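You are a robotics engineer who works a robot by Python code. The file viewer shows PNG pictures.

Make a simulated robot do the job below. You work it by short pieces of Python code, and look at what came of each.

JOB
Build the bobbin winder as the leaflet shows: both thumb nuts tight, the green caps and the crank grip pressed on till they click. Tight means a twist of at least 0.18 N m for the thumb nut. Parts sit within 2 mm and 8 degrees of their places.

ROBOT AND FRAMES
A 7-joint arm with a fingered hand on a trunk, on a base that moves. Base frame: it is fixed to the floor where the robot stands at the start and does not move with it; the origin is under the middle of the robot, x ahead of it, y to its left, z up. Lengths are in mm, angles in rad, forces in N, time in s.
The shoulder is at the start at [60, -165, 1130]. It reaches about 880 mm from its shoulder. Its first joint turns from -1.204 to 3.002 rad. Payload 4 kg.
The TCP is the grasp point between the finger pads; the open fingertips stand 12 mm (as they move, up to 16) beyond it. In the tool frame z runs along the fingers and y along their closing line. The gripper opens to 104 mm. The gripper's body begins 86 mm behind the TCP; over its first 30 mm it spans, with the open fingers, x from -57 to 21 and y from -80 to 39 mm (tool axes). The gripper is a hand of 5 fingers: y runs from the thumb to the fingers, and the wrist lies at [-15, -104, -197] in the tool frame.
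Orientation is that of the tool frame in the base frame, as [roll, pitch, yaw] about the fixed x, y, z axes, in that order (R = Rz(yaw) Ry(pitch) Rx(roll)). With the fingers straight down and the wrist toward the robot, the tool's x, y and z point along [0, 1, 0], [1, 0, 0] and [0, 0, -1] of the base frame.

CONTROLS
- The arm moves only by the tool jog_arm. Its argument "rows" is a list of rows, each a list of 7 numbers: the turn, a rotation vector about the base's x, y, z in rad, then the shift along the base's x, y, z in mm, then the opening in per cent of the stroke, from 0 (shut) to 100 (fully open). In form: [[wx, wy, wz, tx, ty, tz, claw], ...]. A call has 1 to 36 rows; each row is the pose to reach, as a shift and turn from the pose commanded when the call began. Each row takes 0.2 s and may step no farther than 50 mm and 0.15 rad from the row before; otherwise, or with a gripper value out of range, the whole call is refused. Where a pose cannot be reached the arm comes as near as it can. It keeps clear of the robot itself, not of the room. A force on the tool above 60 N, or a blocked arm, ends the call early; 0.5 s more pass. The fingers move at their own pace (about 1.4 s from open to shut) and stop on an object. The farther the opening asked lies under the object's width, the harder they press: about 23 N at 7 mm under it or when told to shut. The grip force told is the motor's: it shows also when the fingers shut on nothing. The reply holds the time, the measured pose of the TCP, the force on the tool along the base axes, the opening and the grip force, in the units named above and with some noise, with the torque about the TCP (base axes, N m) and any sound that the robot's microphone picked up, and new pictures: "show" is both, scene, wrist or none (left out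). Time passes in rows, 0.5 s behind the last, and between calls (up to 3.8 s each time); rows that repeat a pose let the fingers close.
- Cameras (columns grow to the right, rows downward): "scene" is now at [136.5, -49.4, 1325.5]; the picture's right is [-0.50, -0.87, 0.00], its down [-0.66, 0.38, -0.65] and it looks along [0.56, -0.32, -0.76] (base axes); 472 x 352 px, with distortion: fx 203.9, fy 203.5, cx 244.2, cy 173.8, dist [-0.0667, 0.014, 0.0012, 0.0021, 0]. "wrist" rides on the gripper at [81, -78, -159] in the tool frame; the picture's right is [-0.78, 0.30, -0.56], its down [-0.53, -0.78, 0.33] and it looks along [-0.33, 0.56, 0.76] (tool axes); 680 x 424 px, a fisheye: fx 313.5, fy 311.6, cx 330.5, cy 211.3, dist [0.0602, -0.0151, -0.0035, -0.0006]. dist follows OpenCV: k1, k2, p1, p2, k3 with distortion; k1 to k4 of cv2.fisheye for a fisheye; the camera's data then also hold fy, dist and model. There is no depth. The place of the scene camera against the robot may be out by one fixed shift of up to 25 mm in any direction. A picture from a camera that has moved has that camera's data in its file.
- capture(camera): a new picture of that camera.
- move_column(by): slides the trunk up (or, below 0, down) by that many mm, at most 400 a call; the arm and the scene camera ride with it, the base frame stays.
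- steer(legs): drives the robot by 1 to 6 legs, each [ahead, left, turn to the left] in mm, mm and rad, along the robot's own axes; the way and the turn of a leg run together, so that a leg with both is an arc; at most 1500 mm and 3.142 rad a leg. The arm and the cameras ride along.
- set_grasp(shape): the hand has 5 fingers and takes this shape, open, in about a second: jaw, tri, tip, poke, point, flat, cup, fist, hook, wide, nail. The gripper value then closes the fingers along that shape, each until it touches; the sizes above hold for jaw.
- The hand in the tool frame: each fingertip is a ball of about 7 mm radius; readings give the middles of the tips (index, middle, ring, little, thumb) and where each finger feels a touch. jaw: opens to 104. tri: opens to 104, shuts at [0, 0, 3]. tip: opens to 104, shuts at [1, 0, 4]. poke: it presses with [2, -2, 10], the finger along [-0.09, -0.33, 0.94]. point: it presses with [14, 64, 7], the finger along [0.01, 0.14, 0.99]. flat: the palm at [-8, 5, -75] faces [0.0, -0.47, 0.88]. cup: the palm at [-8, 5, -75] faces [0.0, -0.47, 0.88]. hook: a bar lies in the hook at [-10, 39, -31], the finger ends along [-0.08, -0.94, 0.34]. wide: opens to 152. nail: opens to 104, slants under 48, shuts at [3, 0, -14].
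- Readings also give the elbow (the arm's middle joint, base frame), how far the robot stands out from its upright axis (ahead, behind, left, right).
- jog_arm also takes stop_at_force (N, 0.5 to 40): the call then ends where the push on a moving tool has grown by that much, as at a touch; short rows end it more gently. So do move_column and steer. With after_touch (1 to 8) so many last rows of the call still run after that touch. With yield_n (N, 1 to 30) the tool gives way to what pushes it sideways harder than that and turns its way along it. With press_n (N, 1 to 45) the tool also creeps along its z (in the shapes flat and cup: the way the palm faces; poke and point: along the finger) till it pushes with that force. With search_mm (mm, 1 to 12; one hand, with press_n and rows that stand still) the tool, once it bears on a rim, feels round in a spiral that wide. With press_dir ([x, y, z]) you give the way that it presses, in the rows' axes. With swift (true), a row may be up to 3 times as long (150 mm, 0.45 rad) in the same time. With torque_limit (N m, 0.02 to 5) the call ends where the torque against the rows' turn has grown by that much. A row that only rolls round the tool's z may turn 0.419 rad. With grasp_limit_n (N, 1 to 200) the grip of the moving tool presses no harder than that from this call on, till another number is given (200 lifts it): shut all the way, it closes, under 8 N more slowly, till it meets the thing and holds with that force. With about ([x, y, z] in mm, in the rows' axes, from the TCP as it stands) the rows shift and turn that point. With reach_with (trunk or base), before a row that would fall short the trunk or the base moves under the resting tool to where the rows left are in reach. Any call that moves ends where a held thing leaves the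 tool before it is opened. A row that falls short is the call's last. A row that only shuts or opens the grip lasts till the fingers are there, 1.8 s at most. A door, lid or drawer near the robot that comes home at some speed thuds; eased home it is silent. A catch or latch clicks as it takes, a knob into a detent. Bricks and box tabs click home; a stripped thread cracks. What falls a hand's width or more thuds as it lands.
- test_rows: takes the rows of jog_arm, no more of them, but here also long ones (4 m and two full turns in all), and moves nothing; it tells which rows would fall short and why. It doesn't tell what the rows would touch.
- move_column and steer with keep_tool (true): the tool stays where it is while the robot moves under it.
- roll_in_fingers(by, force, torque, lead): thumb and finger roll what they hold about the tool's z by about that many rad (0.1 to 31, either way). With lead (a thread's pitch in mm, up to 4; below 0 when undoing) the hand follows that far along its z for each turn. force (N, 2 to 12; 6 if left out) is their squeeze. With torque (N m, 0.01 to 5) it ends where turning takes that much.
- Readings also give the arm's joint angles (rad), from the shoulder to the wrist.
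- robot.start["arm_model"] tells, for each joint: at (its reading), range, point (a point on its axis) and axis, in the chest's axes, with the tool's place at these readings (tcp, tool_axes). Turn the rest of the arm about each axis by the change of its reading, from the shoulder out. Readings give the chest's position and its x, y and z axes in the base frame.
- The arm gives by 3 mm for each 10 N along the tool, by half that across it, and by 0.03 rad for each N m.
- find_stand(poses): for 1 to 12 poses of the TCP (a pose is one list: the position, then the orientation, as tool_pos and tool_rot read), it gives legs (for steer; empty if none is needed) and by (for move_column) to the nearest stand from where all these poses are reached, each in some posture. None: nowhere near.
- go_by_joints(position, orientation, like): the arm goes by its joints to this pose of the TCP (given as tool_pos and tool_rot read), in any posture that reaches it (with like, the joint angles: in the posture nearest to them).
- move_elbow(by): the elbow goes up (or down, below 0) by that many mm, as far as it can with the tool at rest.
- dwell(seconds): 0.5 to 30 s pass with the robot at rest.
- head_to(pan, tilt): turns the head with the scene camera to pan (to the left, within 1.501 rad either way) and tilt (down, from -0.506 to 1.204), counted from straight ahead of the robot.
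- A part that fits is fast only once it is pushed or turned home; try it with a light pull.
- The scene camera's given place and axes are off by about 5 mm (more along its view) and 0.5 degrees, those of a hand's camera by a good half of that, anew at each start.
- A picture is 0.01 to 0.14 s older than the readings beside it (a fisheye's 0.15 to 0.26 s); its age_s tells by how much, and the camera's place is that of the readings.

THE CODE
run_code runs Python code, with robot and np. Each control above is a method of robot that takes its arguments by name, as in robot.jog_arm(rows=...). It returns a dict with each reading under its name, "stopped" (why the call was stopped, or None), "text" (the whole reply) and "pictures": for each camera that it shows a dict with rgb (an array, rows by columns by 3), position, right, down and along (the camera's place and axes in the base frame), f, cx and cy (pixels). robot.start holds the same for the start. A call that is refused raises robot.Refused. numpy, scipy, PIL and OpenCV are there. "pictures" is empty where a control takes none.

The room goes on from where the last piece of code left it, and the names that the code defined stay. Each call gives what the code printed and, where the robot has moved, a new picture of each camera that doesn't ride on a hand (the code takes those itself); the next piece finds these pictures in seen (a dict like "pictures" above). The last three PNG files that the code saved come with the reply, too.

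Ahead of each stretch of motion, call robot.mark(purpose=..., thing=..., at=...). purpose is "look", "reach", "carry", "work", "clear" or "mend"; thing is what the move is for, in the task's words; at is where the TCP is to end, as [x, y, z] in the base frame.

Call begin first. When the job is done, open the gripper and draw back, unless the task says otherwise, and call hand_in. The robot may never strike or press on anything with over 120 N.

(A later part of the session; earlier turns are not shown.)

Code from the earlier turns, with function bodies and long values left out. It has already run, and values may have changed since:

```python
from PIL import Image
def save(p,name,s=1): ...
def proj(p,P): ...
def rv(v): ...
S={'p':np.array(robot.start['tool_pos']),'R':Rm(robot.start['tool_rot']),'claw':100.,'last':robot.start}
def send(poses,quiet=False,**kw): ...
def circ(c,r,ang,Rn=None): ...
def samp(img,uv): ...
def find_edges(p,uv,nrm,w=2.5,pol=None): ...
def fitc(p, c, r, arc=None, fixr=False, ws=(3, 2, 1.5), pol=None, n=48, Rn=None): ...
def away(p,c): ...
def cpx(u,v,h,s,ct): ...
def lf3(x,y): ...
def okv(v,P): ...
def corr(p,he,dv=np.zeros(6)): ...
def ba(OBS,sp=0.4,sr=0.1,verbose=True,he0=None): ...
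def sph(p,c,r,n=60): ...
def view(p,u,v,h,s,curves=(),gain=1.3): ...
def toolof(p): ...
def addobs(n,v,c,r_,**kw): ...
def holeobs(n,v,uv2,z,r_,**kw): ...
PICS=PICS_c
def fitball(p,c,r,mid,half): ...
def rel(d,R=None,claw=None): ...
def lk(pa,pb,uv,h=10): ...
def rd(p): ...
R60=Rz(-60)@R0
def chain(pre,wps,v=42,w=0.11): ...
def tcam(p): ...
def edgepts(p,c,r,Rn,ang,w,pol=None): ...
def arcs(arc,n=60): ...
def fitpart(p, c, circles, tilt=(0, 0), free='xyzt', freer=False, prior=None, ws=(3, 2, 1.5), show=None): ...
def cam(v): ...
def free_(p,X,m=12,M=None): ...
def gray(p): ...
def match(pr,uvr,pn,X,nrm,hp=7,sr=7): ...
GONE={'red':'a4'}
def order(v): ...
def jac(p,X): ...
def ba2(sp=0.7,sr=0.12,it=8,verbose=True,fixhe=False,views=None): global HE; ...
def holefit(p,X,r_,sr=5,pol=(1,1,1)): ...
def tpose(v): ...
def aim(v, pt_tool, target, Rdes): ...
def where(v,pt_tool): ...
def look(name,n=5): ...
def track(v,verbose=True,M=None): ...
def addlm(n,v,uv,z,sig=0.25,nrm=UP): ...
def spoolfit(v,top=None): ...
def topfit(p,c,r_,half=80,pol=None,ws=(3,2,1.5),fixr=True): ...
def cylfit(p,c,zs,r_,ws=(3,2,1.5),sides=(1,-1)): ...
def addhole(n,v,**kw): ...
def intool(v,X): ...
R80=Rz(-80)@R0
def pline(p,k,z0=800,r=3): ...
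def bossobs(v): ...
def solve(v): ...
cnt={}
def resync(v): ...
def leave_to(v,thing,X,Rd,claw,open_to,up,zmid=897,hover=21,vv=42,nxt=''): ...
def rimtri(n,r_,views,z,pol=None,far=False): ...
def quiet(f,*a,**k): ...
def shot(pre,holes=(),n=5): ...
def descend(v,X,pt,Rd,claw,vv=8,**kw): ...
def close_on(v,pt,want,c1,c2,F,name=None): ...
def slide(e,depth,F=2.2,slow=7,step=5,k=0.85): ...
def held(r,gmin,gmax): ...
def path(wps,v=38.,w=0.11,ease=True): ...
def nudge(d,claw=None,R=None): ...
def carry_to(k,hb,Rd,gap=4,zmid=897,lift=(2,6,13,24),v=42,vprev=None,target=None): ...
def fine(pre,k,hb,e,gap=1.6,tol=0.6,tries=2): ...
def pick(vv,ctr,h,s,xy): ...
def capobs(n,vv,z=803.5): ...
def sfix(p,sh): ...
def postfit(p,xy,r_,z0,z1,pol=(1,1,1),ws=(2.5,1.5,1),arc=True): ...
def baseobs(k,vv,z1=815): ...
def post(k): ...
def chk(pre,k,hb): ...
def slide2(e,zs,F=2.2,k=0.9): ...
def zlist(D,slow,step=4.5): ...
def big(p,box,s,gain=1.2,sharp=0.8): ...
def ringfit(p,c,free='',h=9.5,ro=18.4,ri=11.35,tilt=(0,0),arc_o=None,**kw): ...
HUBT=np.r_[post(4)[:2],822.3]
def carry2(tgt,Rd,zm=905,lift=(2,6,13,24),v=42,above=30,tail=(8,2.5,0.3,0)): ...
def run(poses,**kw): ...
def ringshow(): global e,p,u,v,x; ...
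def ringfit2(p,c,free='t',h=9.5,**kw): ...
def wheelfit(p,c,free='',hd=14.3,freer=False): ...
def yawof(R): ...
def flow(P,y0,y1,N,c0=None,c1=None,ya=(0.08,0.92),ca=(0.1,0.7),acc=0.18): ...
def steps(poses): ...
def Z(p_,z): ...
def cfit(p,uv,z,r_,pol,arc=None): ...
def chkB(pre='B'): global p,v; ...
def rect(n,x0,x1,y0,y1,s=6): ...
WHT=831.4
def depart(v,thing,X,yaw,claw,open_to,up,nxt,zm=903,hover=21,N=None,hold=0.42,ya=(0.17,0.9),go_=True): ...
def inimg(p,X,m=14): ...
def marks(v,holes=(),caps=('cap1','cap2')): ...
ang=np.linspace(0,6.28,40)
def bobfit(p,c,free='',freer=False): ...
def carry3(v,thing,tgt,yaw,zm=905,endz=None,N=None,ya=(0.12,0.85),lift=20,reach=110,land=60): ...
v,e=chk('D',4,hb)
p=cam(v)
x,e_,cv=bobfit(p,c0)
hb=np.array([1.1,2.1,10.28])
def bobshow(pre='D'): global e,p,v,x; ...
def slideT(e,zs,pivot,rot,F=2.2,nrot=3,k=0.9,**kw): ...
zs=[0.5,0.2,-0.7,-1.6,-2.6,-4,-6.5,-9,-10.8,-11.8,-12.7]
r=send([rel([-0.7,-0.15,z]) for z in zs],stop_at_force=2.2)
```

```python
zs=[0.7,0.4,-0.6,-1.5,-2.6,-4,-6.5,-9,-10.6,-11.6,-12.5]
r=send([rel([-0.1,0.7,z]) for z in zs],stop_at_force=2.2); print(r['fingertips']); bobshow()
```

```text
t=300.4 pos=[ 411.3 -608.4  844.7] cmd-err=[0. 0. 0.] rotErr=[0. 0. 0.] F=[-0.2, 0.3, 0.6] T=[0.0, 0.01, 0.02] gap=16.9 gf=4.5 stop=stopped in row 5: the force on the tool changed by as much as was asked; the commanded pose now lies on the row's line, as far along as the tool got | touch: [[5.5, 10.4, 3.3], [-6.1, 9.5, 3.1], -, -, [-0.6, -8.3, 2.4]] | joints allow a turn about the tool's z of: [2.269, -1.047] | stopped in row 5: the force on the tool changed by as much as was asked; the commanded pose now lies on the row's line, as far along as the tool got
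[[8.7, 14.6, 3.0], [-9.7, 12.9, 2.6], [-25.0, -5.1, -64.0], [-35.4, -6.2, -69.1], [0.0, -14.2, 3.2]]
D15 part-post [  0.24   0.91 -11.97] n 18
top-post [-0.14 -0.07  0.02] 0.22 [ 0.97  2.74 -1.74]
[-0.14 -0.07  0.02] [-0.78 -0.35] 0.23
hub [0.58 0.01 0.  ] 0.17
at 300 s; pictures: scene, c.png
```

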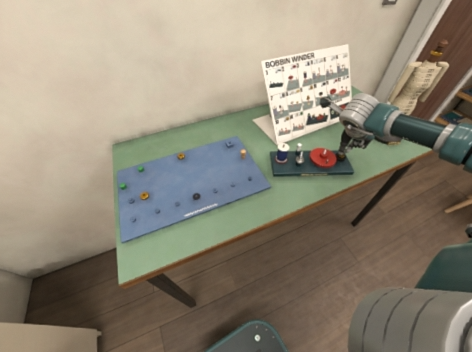

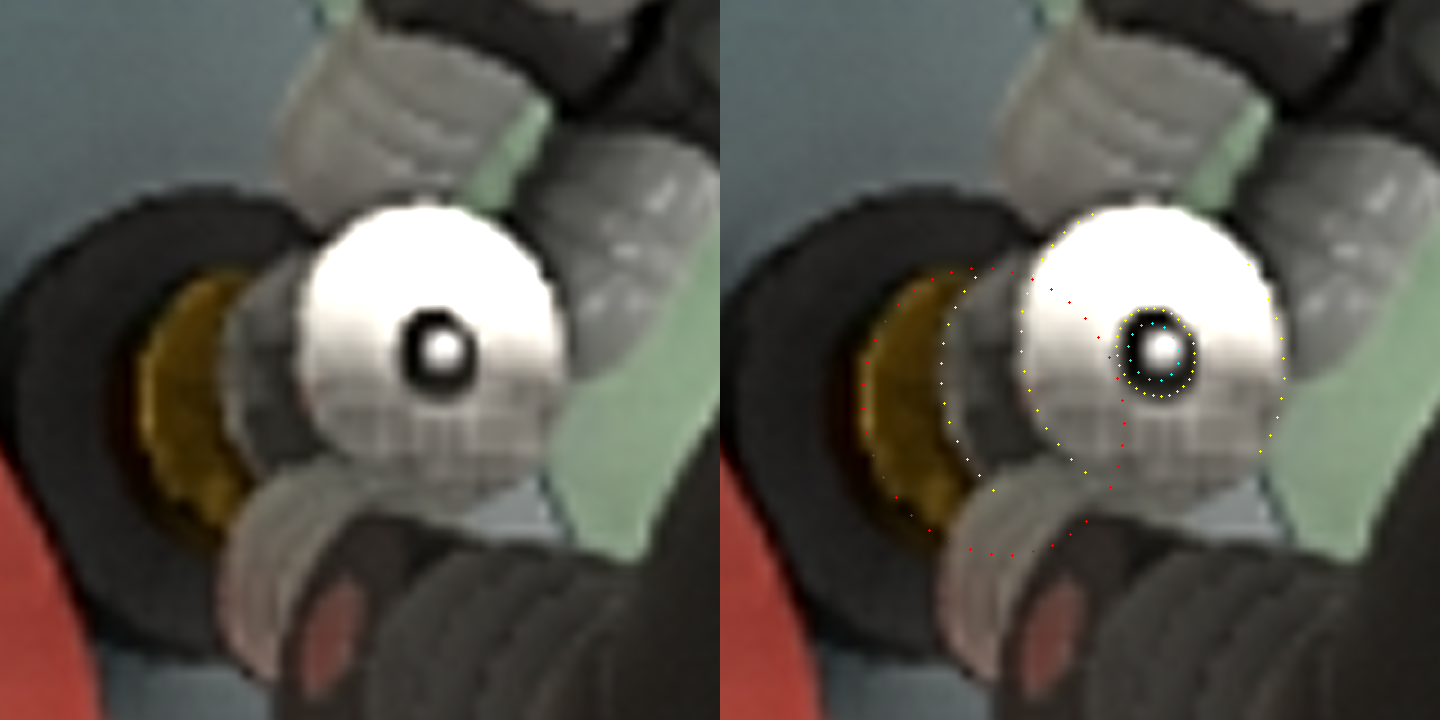

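```python
robot.mark(purpose='work',thing='steel bobbin',at=[411.0,-608.4,833.0])
r=send([rel([0,0,0])]*3,press_n=3,search_mm=1,grasp_limit_n=8); print(r['text'][:600]); print(r['fingertips']); bobshow()
```

```text
t=319.2 pos=[ 410.5 -609.   832.6] cmd-err=[0. 0. 0.] rotErr=[0. 0. 0.] F=[-1.0, -0.1, 1.7] T=[0.0, -0.02, -0.01] gap=13.8 gf=8.5 stop=stopped in row 3: it sank and bears again, or is held from two sides; the commanded pose is now the measured one | mean force: [-0.54, -1.07, 1.97] | touch: [[5.5, 10.4, 4.0], [-6.2, 7.9, 5.7], -, -, [-0.3, -8.5, 2.9]] | joints allow a turn about the tool's z of: [2.094, -1.047] | the tool went since the first touch: [-0.2, -2.3, -11.7] | stopped in row 3: it sank and bears again, or is held from two sides; the commanded pose is now the measured one
time: 319.2
tool_pos: [410.5, -609.0, 832.6]
tool_rot: [-3.121, -0.035, 0.175]
force: [-1.0, -0.1, 1.7]
mean force: [-0.54, -1.07, 1.97]
torque: [0.0, -0.02, -0.01]
finger_gap: 13.8
gripper_force: 8.5
shape: tri
fingertips: [[9.3, 14.3, 4.0], [-9.6, 10.6, 2.5], [-25.9, -3.9, -66.1], [-37.6, -5.0, -69.1], [0.8, -15.1, 2.7]]
touch: [[5.5, 10.4, 4.0], [-6.2, 7.9, 5.7], -, -, [-0.3, -8.5, 2.9]]
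joint angles: [1.777, 1.621, -2.059, 1.665, -2.271, 1.244, -1.478]
elbow: [62.1, -505.2, 1123.6]
joints allow a turn about the tool's z of: [2.094, -1.047]
the tool went since the first touch: [-0.2, -2.3, 
[[9.3, 14.3, 4.0], [-9.6, 10.6, 2.5], [-25.9, -3.9, -66.1], [-37.6, -5.0, -69.1], [0.8, -15.1, 2.7]]
D16 part-post [ -0.06  -0.6  -23.86] n 15
top-post [ -0.5   -1.76 -11.87] 0.31 [ 0.89  2.94 -1.74]
[ -0.48  -1.63 -11.87] [-4.36 -0.48] 0.22
hub [0.53 0.02 0.  ] 0.15
at 319 s; pictures: scene, c.png
```

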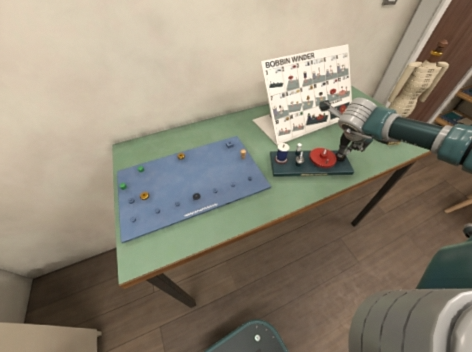

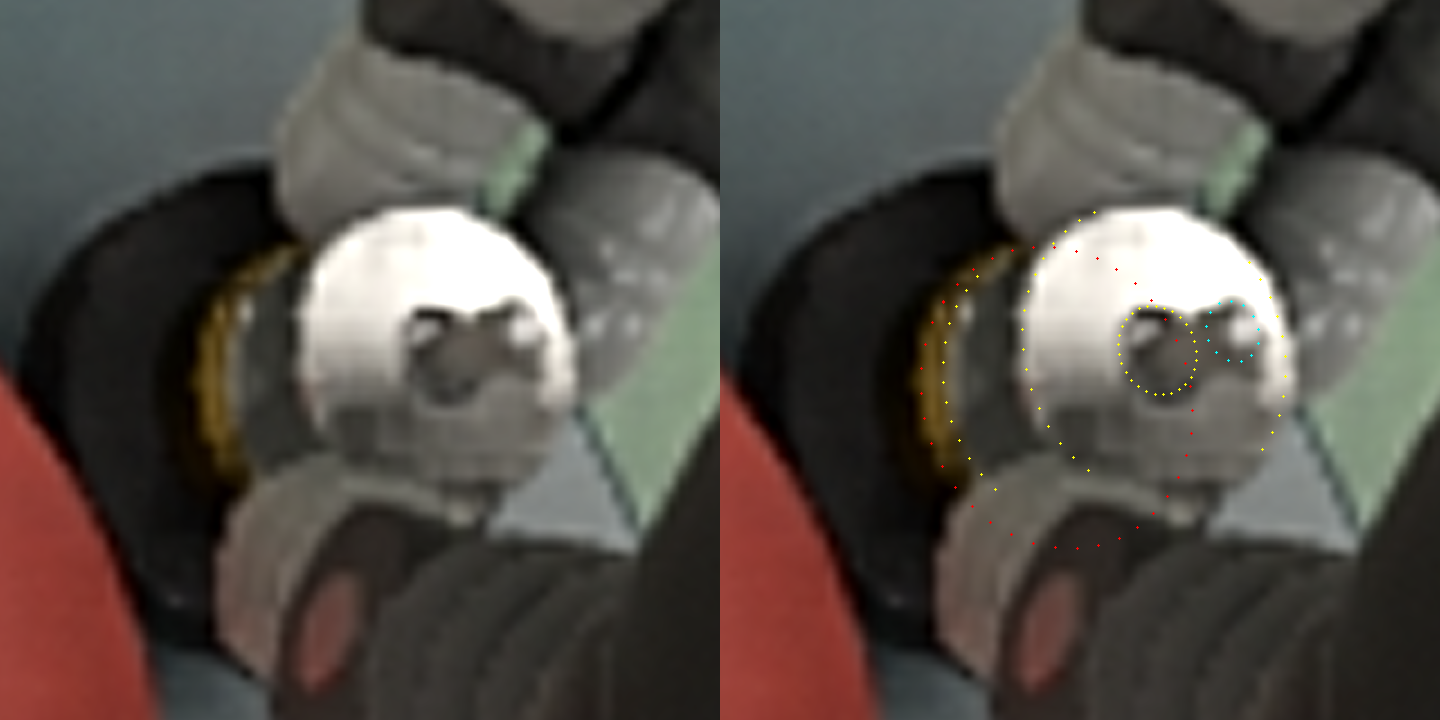

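```python
robot.mark(purpose='clear',thing='steel bobbin',at=[411.0,-609.0,862.0])
r=send([rel([0,0.5,0.5],claw=29.)])
v,e=chk('D',4,hb); p=cam(v)
for z in (833.5,834.3,835.1):
    x,e_,cv=bobfit(p,np.r_[post(4)[:2],z]); print(z,x[:3]-post(4),round(e_,2))
x,e_,cv=bobfit(p,np.r_[post(4)[:2],834.3])
u=proj(p,x[:3])[0]; Image.fromarray(np.hstack([view(p,u[0]-8,u[1],40,9,[],gain=1.4),view(p,u[0]-8,u[1],40,9,cv+[(proj(p,circ(HUBT,11,ang)),'red'),(proj(p,circ(post(4),2,ang[::3])),'cyan')],gain=1.4)])).save('c.png')
```

```text
t=320.7 pos=[ 409.7 -607.9  832.2] cmd-err=[-0.8  0.6 -0.9] rotErr=[ 0.11  0.02 -0.05] F=[0.2, -0.2, 0.6] T=[-0.01, -0.01, 0.02] gap=30.7 gf=0.0 stop=None | joints allow a turn about the tool's z of: [2.094, -1.047]
D17 part-post [ -0.43   0.2  -23.66] n 14
833.5 [ -0.13  -0.32 -12.  ] 0.42
834.3 [  0.12   0.09 -11.2 ] 0.43
835.1 [  0.39   0.5  -10.4 ] 0.4
at 321 s; pictures: scene, c.png
```

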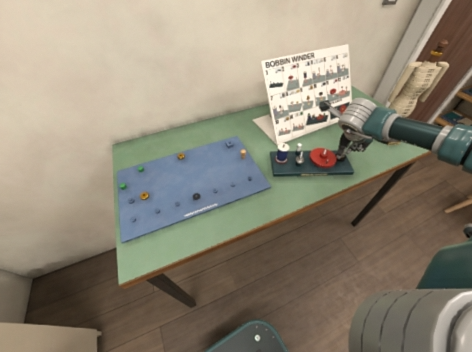

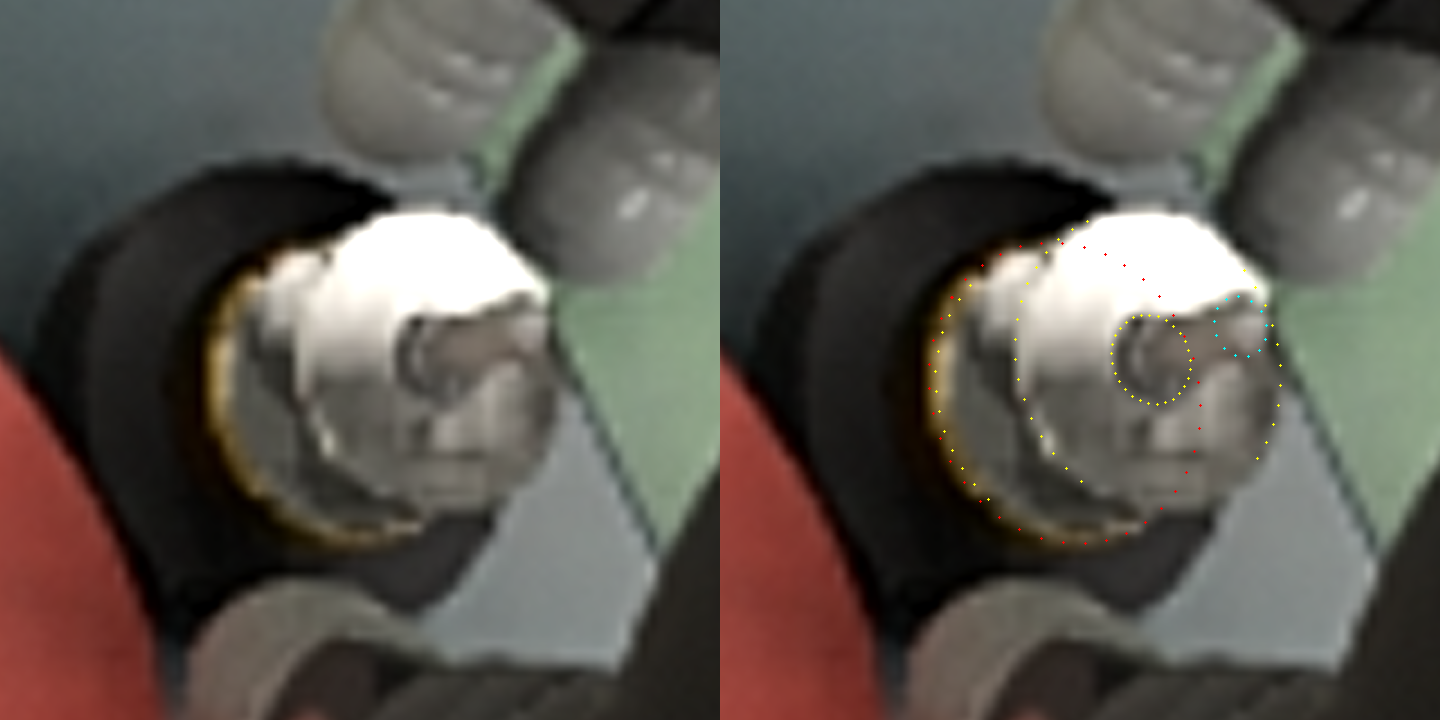

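```python
BK=np.array([521.5,-111.7,800.6])
r=depart(v,'steel bobbin',BK,-60,37,None,29,'black washer',zm=893,hold=0.36)
def shot2(pre,holes=(),caps=('cap1','cap2')):
    global v,p
    cnt[pre]=cnt.get(pre,10)+1; v=pre+str(cnt[pre]); look(v); track(v,verbose=False); p=marks(v,holes,caps); return v
shot2('E',('nut1','nut2'))
def blkfit(p,c,free='',th=2.6,freer=False,arcs_=None):
    a=away(p,c)
    C=[(0,12,arcs_ or [(a-85,a+85)],(-0.3,0.2,1)),(-th,12,[(a+100,a+260)] if arcs_ is None else [(a+110,a+205)],(-0.3,0.2,1))]
    return fitpart(p,c,C,free=free,freer=freer)
x,e_,cv=blkfit(p,BK); print(x,e_,intool(v,x[:3]))
print(blkfit(cam('A11'),BK)[:2],blkfit(cam('A12'),BK)[:2])
u=proj(p,BK)[0]; Image.fromarray(view(p,u[0],u[1],40,11,cv,gain=1.8)).save('c.png'); save(PICS[v],'w.png',2)
```

```text
23 (np.float64(34.71708438038272), np.float64(0.04091094022615876))
t=325.4 pos=[ 523.7 -111.   822.2] cmd-err=[2.2 0.7 0.6] rotErr=[-0.21 -0.39 -0.38] F=[-0.3, 0.1, -0.1] T=[0.03, -0.01, 0.0] gap=37.4 gf=0.1 stop=None | joints allow a turn about the tool's z of: [4.189, -1.745]
hole nut1 E11 [605.56  27.88 803.68] 3.28 0.08 True
hole nut2 E11 [ 712.69 -127.27  803.49] 3.12 0.05 True
[('nut1', [0.0, -0.1]), ('nut2', [-0.2, 0.1]), ('lf1', [-0.2, 0.1]), ('lf4', [0.0, -0.1]), ('lf5', [-0.0, -0.1]), ('lf15', [-0.0, -0.2]), ('lf24', [0.1, 0.2]), ('lf25', [-0.2, 0.1]), ('lf27', [0.1, 0.1]), ('lf29', [-0.1, -0.2]), ('lf30', [0.2, -0.2]), ('lf32', [0.0, -0.1]), ('lf34', [-0.1, 0.1]), ('lf35', [0.1, 0.0]), ('lf43', [0.1, -0.0]), ('matfr', [0.5, 0.2]), ('standb', [-0.3, 0.7]), ('lfBL', [0.2, 0.1])] [ 522.33 -110.97  823.25] [-0.99 -0.01  1.31]
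[ 522.02 -111.09  800.6     0.      0.     12.     12.  ] 0.23239655842618556 [-0.43 -0.23 22.65]
(array([ 521.41, -111.8 ,  800.6 ,    0.  ,    0.  ,   12.  ,   12.  ]), 0.11010098981074845) (array([ 521.26, -111.62,  800.6 ,    0.  ,    0.  ,   12.  ,   12.  ]), 0.12791014171222317)
at 325 s; pictures: scene, c.png, w.png
```

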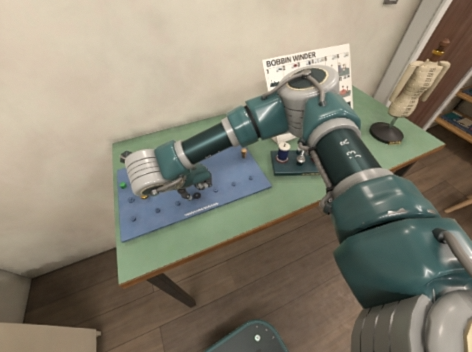

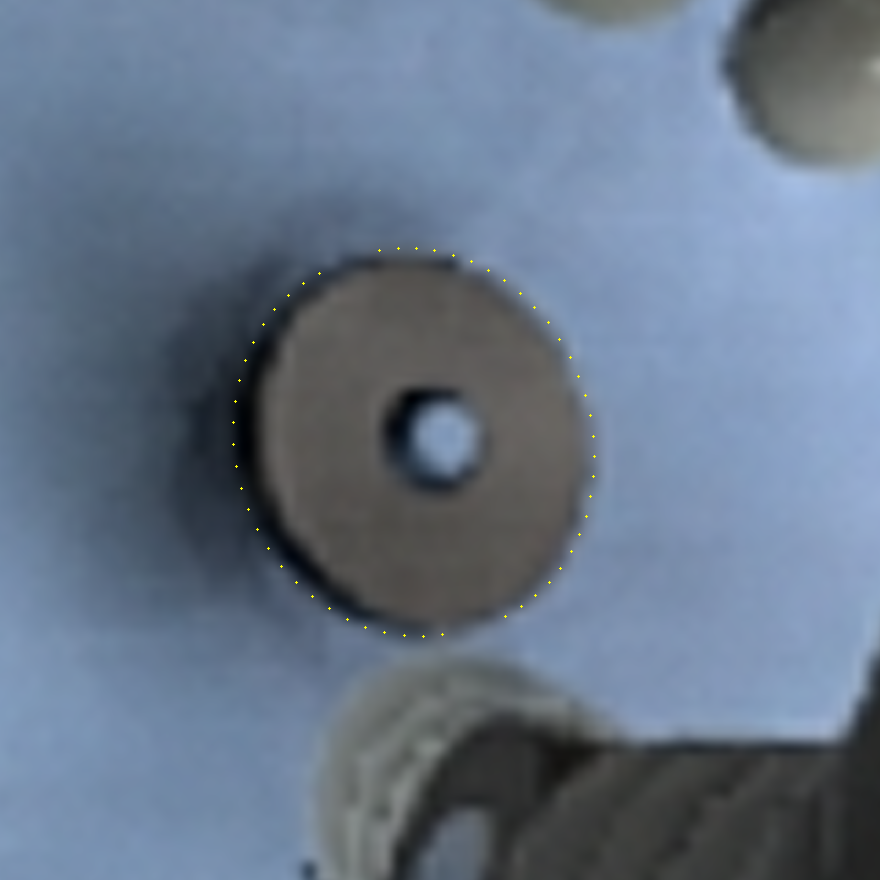

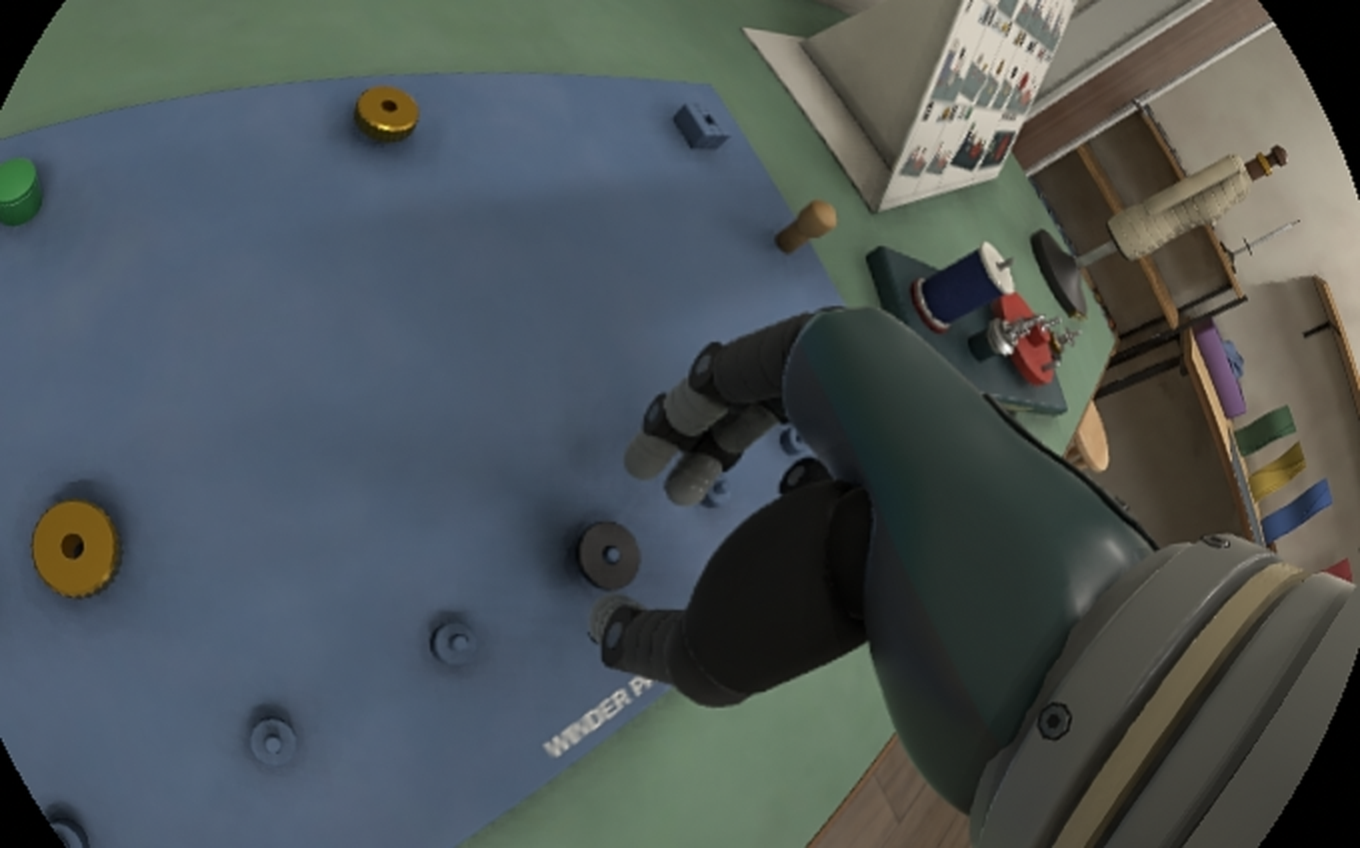

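```python
r=descend(v,x[:3],[0.2,1.6,0.5],R60,31.,vv=7,stop_at_force=3.0)
shot2('E',('nut1','nut2'))
x,e_,cv=blkfit(p,BK); print(x,e_,intool(v,x[:3]),r['fingertips'])
u=proj(p,BK)[0]; Image.fromarray(view(p,u[0],u[1],40,11,cv,gain=1.8)).save('c.png')
```

```text
t=327.5 pos=[ 521.7 -112.   801.5] cmd-err=[0. 0. 0.] rotErr=[0. 0. 0.] F=[1.2, -0.2, 2.5] T=[0.14, 0.01, -0.03] gap=32.1 gf=0.1 stop=stopped in row 6: the force on the tool changed by as much as was asked; the commanded pose now lies on the row's line, as far along as the tool got | touch: [-, -, -, -, [4.5, -27.4, 12.5]] | joints allow a turn about the tool's z of: [4.189, -1.745] | stopped in row 6: the force on the tool changed by as much as was asked; the commanded pose now lies on the row's line, as far along as the tool got
hole nut1 E12 [605.12  26.95 803.79] 3.39 0.05 True
hole nut2 E12 [ 713.89 -131.17  803.55] 3.21 0.05 True
[('nut1', [-0.1, 0.0]), ('nut2', [0.3, -0.1]), ('lf4', [-0.1, 0.0]), ('lf5', [-0.1, -0.0]), ('lf15', [-0.2, -0.2]), ('lf24', [0.1, 0.1]), ('lf32', [-0.1, -0.0]), ('lf34', [-0.2, 0.2]), ('lf35', [0.2, 0.1]), ('lf43', [0.1, -0.1]), ('matfr', [0.1, -0.2]), ('lfBL', [0.2, 0.3])] [ 521.65 -110.84  800.3 ] [ 0.33  1.27 -1.06]
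[ 521.84 -111.88  800.6     0.      0.     12.     12.  ] 0.16068335533821287 [-0.36  0.99 -0.31] [[9.2, 23.6, 3.5], [-9.9, 23.1, 4.0], [-24.9, -6.9, -56.3], [-36.4, -8.4, -62.3], [0.4, -23.6, 2.9]]
at 328 s; pictures: scene, c.png
```

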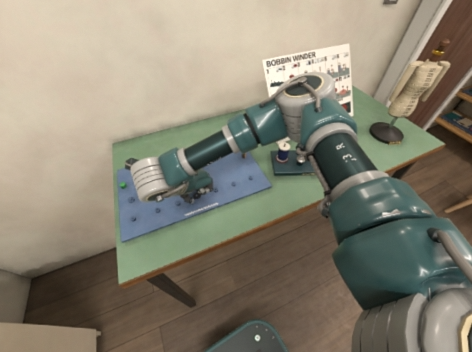

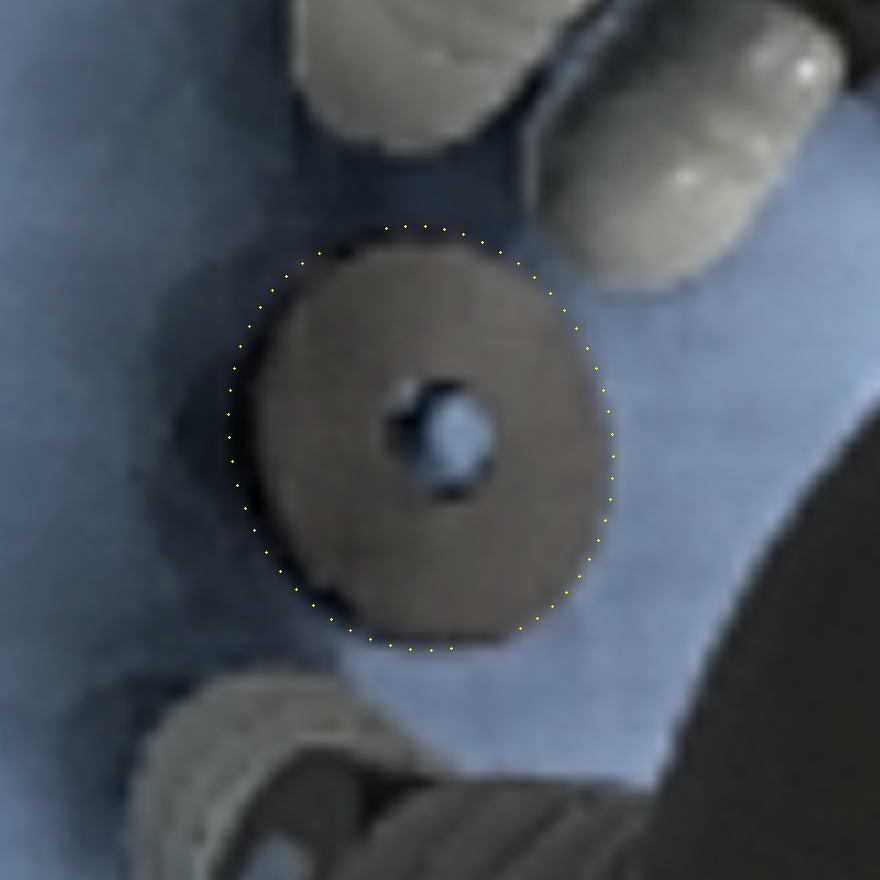

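```python
r=close_on(v,intool(v,x[:3]),np.array([0.0,1.4,0.2]),27,12,4.0); print(r.get('touch'))
GONE['blk']='E13'; shot2('E',('nut1','nut2'))
a=away(p,BK); x,e_,cv=blkfit(p,BK,arcs_=[(a-70,a-5)]); print(x,e_,intool(v,x[:3]),r['fingertips'])
u=proj(p,BK)[0]; Image.fromarray(view(p,u[0],u[1],40,11,cv,gain=1.8)).save('c.png')
```

```text
t=329.1 pos=[ 520.5 -108.7  801.3] cmd-err=[-0.68  3.13 -0.71] rotErr=[-0.06  0.1  -0.  ] F=[-1.2, -0.3, -0.4] T=[-0.03, -0.02, -0.01] gap=20.6 gf=4.2 stop=None | mean force: [0.0, 0.13, 0.41] | touch: [[7.1, 10.4, 3.2], [-6.7, 11.6, 3.1], -, -, [-0.9, -9.1, 2.7]] | joints allow a turn about the tool's z of: [4.189, -1.745]
[[9.1, 16.4, 2.9], [-9.0, 18.2, 3.6], [-25.6, -6.9, -58.4], [-35.9, -8.5, -64.1], [-0.5, -15.8, 3.6]]
[[7.1, 10.4, 3.2], [-6.7, 11.6, 3.1], None, None, [-0.9, -9.1, 2.7]]
hole nut1 E13 [604.71  28.7  803.83] 3.34 0.06 True
hole nut2 E13 [ 712.99 -128.33  803.6 ] 3.16 0.06 True
[('nut1', [-0.0, 0.0]), ('nut2', [0.0, -0.0]), ('lf4', [-0.1, 0.1]), ('lf5', [-0.1, 0.0]), ('lf24', [0.1, -0.0]), ('lf32', [-0.0, -0.2]), ('lf34', [-0.1, 0.2]), ('lf35', [0.2, 0.1]), ('lf43', [0.2, -0.1]), ('matfr', [0.1, -0.3]), ('lfBL', [0.0, 0.2])] [ 521.21 -110.26  800.78] [ 0.34 -0.61 -0.39]
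[ 521.97 -111.74  800.6     0.      0.     12.     12.  ] 0.25245966082963145 [-0.09  1.66  0.18] [[9.1, 16.4, 2.9], [-9.0, 18.2, 3.6], [-25.6, -6.9, -58.4], [-35.9, -8.5, -64.1], [-0.5, -15.8, 3.6]]
at 329 s; pictures: scene, c.png
```

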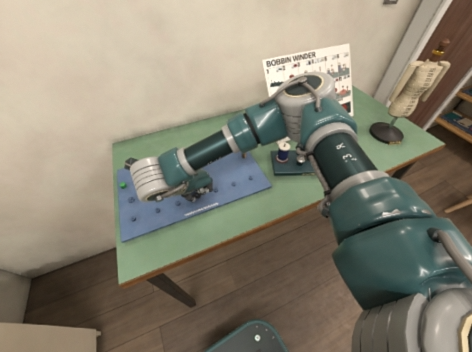

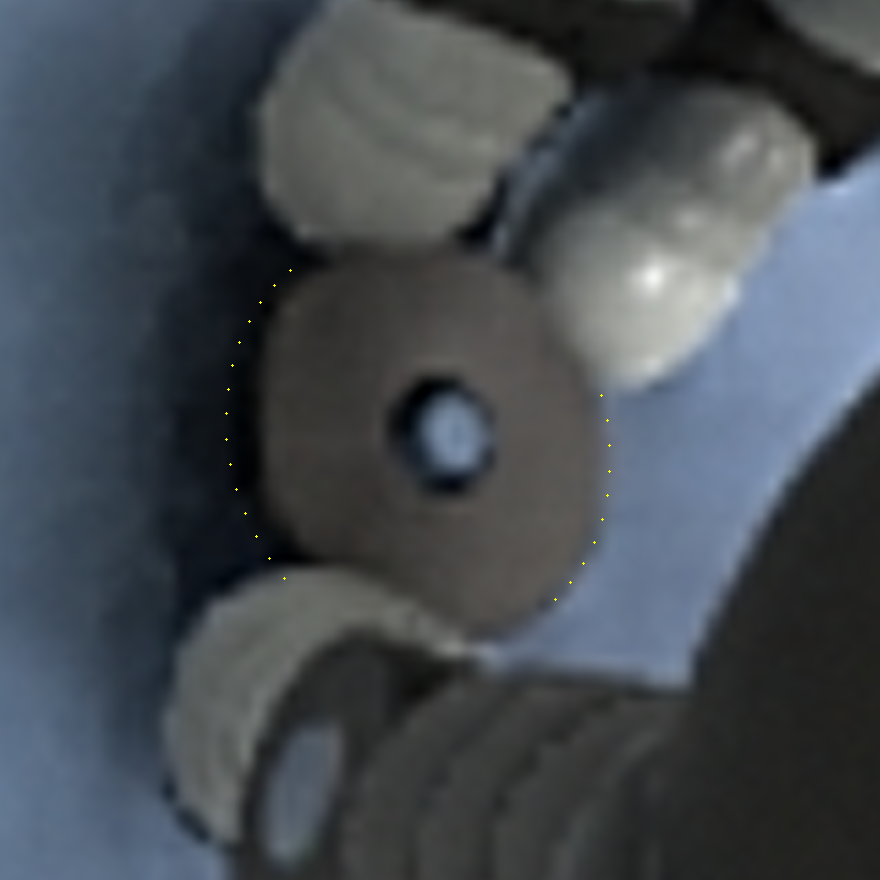

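```python
hb=intool(v,x[:3])+[0,0,2.6]
r=carry3(v,'black washer',post(3)+[0,0,4.5]-R80@hb,-80,zm=893,endz=837.0,land=70); print(r['fingertips'])
def blkshow(pre='F'):
    global v,e,p,x
    v,e=chk(pre,3,hb)
    p=cam(v); c0=where(v,hb-[0,0,2.6]); a=away(p,c0)
    x,e_,cv=fitpart(p,c0,[(0,11.8,[(a-70,a-5)],(1,0.3,0)),(-2.6,11.8,[(a+110,a+205)],(1,0,0))],free=''); print('top-post',x[:3]-post(3),round(e_,2),intool(v,x[:3]))
    u=proj(p,c0)[0]; HW=np.r_[post(3)[:2],WHT]
    Image.fromarray(np.hstack([view(p,u[0]-8,u[1],40,9,[],gain=1.8),view(p,u[0]-8,u[1],40,9,cv+[(proj(p,circ(HW,13,ang)),'white'),(proj(p,circ(HW,5.2,ang[::2])),'white'),(proj(p,circ(x[:3],3.2,ang[::2])),'yellow'),(proj(p,circ(post(3),3,ang[::3])),'cyan')],gain=1.8)])).save('c.png')
blkshow(); save(PICS[v],'w.png',2)
```

```text
21 (np.float64(36.046734788934515), np.float64(0.0268305438268929))
t=333.4 pos=[ 441.  -552.4  855.4] cmd-err=[-1.17 -0.05 -0.58] rotErr=[-0.22  0.37  0.08] F=[0.8, -0.6, -0.9] T=[-0.02, -0.01, -0.03] gap=18.2 gf=4.1 stop=None | touch: [[6.0, 11.0, 3.9], [-7.4, 12.2, 4.6], -, -, [-1.3, -8.6, 3.4]] | joints allow a turn about the tool's z of: [4.887, -1.222]
[[7.9, 16.4, 4.8], [-9.1, 16.7, 3.5], [-26.0, -4.3, -62.1], [-37.6, -6.7, -66.4], [1.5, -13.7, 2.5]]
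F11 part-post [-1.56  0.59  4.93] n 27
top-post [-1.6   0.3   7.53] 0.13 [-0.19  1.94  0.18]
at 333 s; pictures: scene, c.png, w.png
```

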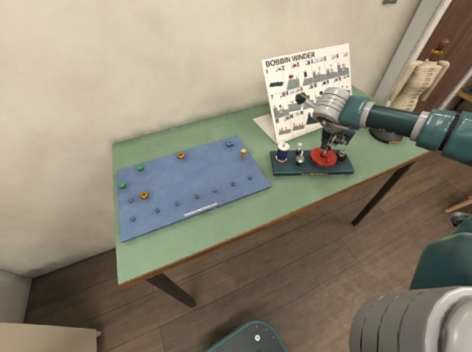

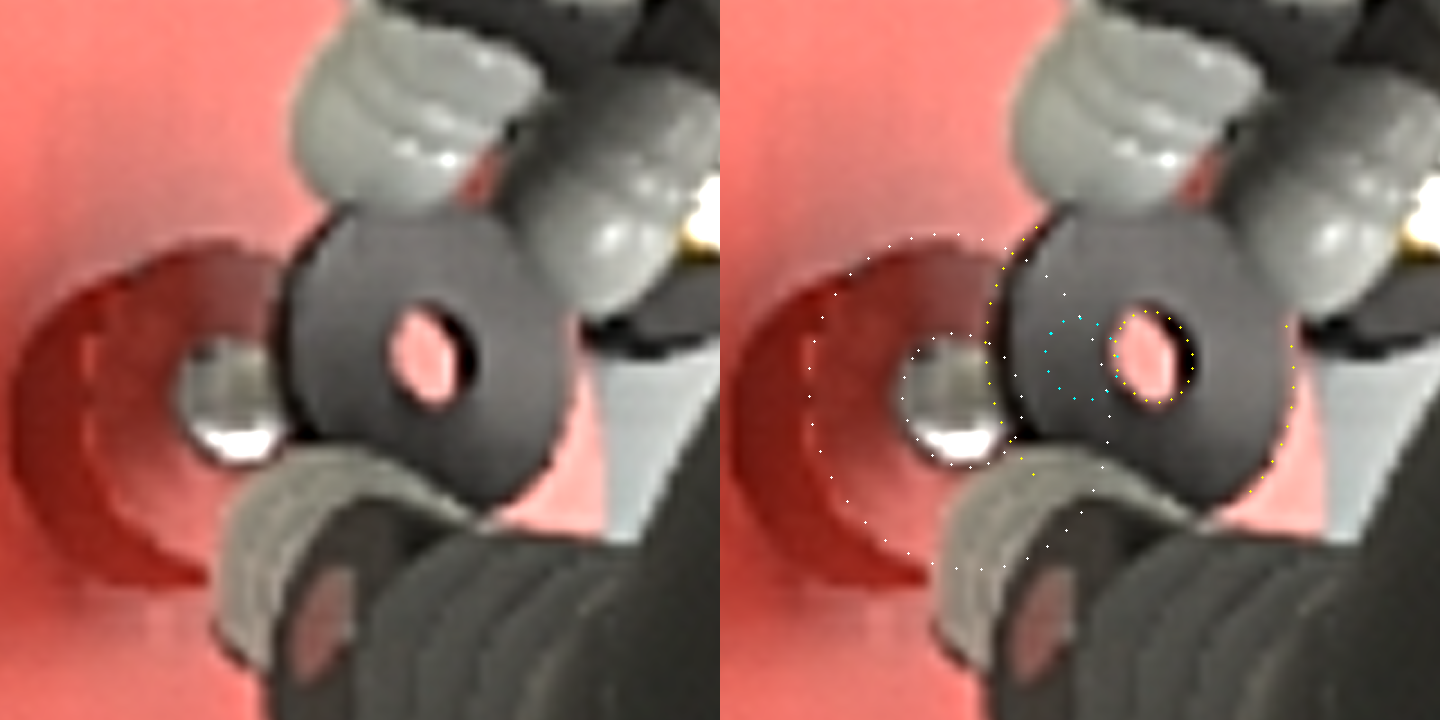

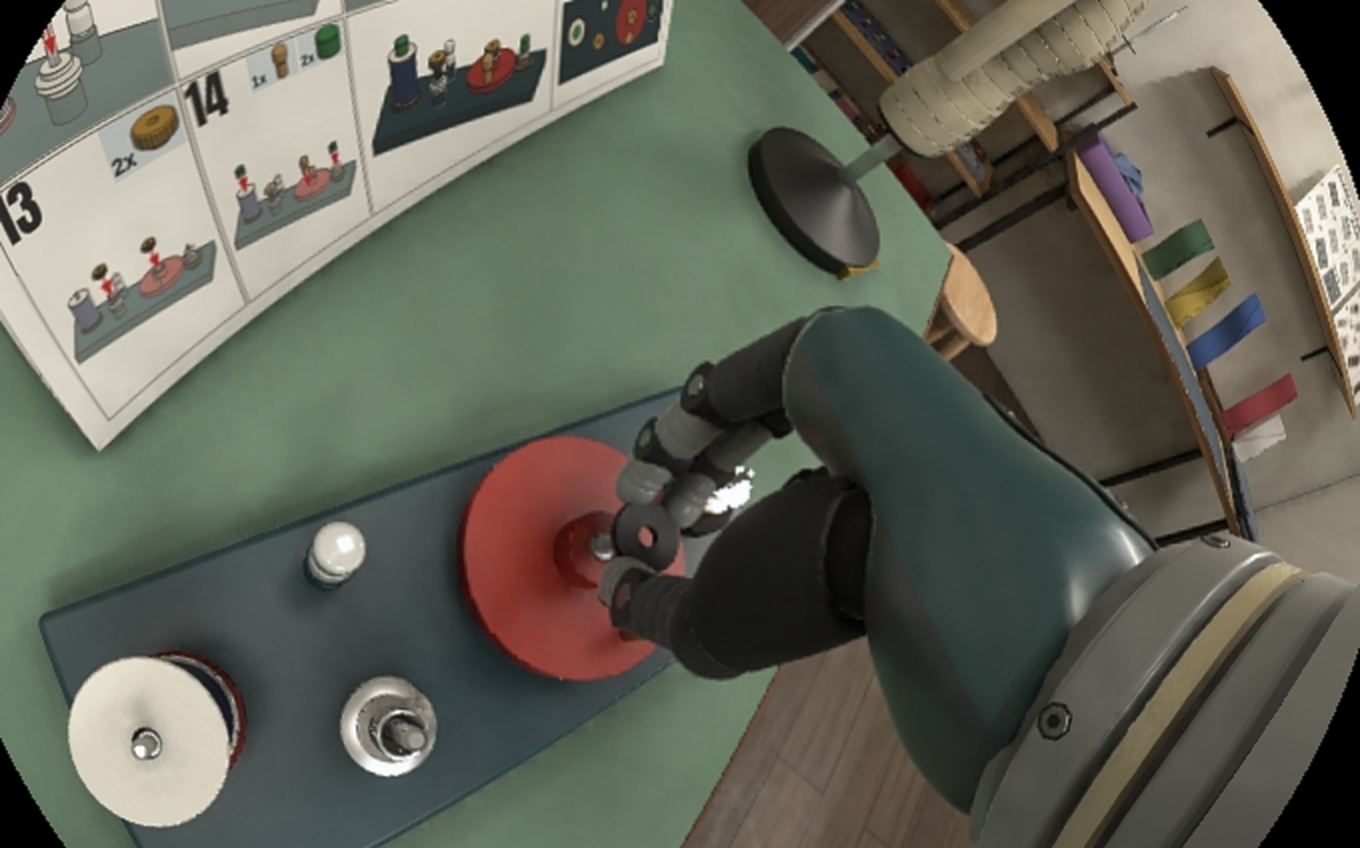

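```python
hb=intool(v,x[:3])+[0,0,2.6]
nudge([1.6,-0.3,-3.5]); blkshow()
```

```text
F12 part-post [ 0.48 -0.64  0.54] n 27
top-post [ 0.45 -1.24  3.14] 0.16 [-0.33  2.53  0.18]
at 334 s; pictures: scene, c.png
```

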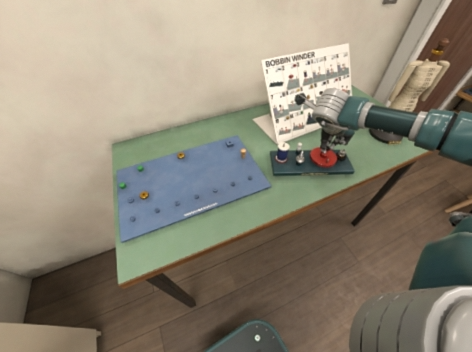

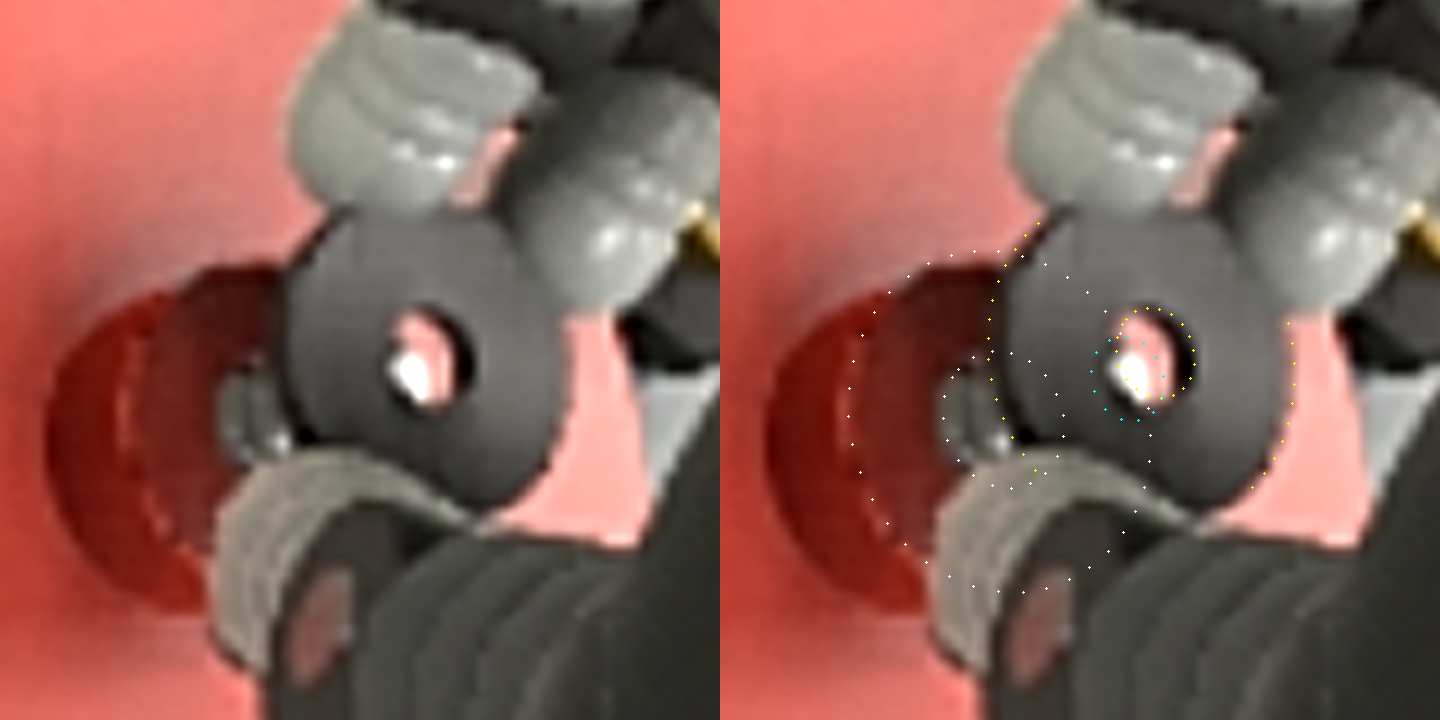

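```python
zs=[0.1,-0.7,-1.6,-2.6,-3.8,-5.5,-8,-10.5,-12,-13,-14,-15]
r=slide2(np.array([0.42,-0.75]),zs,F=2.2,k=0.9); print(r.get('touch')); blkshow()
```

```text
t=337.3 pos=[ 442.5 -552.1  838.3] cmd-err=[-0.9  -0.12  0.82] rotErr=[-0.2   0.26  0.08] F=[-0.5, 0.5, 0.1] T=[-0.02, -0.03, -0.02] gap=19.7 gf=3.9 stop=None | touch: [[4.3, 11.0, 3.7], [-7.2, 11.6, 4.0], -, -, [-1.0, -8.8, 2.5]] | joints allow a turn about the tool's z of: [4.887, -1.222]
[[8.0, 15.0, 4.0], [-9.1, 16.7, 3.5], [-26.0, -4.3, -62.1], [-37.6, -6.7, -66.4], [0.9, -14.9, 1.6]]
[[4.3, 11.0, 3.7], [-7.2, 11.6, 4.0], None, None, [-1.0, -8.8, 2.5]]
F13 part-post [  0.91   0.24 -14.06] n 26
top-post [  0.45   0.2  -11.46] 0.82 [-0.66  1.91  0.18]
at 337 s; pictures: scene, c.png
```

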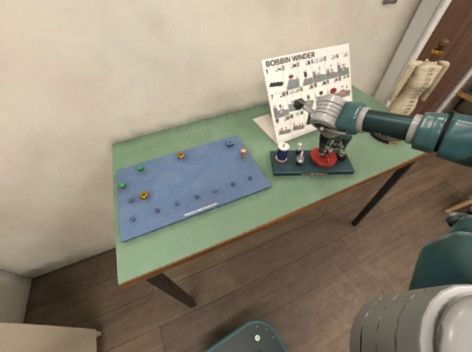

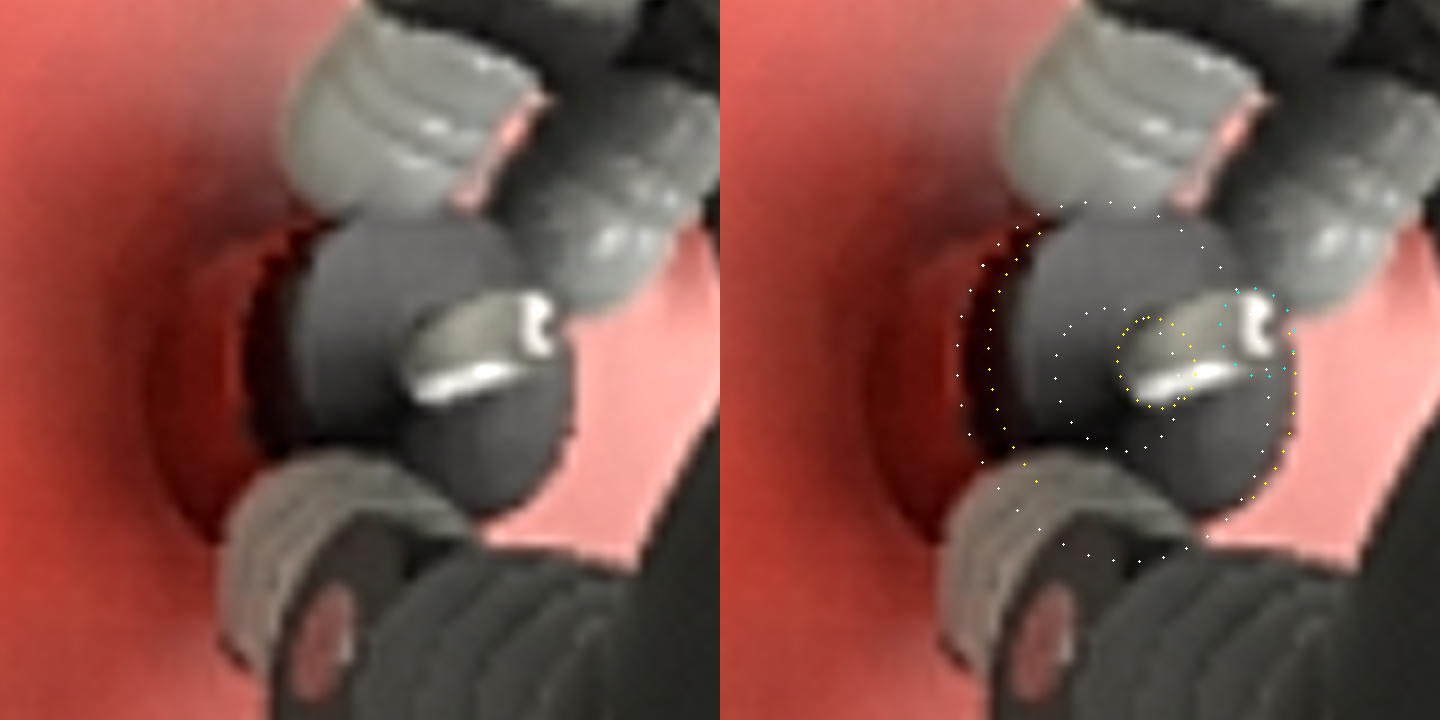

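```python
robot.mark(purpose='clear',thing='black washer',at=[442.5,-552.0,868.0])
r=robot.set_grasp(shape='tip'); S['last']=r; S['claw']=100.; print(r['text'][:700])
v,e=chk('F',3,hb); p=cam(v)
def pinpos(a_,z=832.3,r_=33.): return np.r_[post(3)[:2]+r_*np.array([np.cos(np.radians(a_)),np.sin(np.radians(a_))]),z]
HW=np.r_[post(3)[:2],WHT]; u=proj(p,HW)[0]
cvs=[(proj(p,circ(HW+[0,0,2.6],11.8,ang)),'yellow'),(proj(p,np.array([pinpos(a_) for a_ in (144,152,160)])),'cyan'),(proj(p,np.array([pinpos(a_,817.1) for a_ in (144,152,160)])),'white')]
Image.fromarray(view(p,u[0],u[1]+10,75,6,cvs,gain=1.6)).save('c.png'); save(PICS[v],'w.png',2)
```

```text
time: 338.2
tool_pos: [444.1, -549.2, 836.9]
tool_rot: [3.14, 0.005, 0.177]
force: [-0.1, -0.5, 0.6]
torque: [-0.03, 0.0, 0.02]
finger_gap: 93.4
gripper_force: 0.0
shape: tip
fingertips: [[2.0, 56.8, 3.1], [-10.4, -3.6, -44.6], [-24.5, -8.0, -57.8], [-36.3, -9.3, -63.3], [-0.4, -57.1, 2.7]]
joint angles: [1.679, 1.492, -1.958, 1.737, -2.271, 1.396, -1.347]
elbow: [104.9, -500.5, 1128.1]
trunk travel left (down, up): [-623.0, 287.0]
robot x, y, heading: [0.6, -0.3, -0.001]
stands out: [474.0, 240.0, 240.0, 615.0]
chest position: [2.5, -4.4, 1129.0]
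chest axes: [[1.0, 0.0009, -0.0016], [-0.0009, 1.0, 0.0035], [0.0016, -0.0035, 1.0]]
head pan, tilt: [-0.522, 0.867]
F14 part-post [  1.01  -0.09 -14.72] n 25
at 339 s; pictures: scene, c.png, w.png
```

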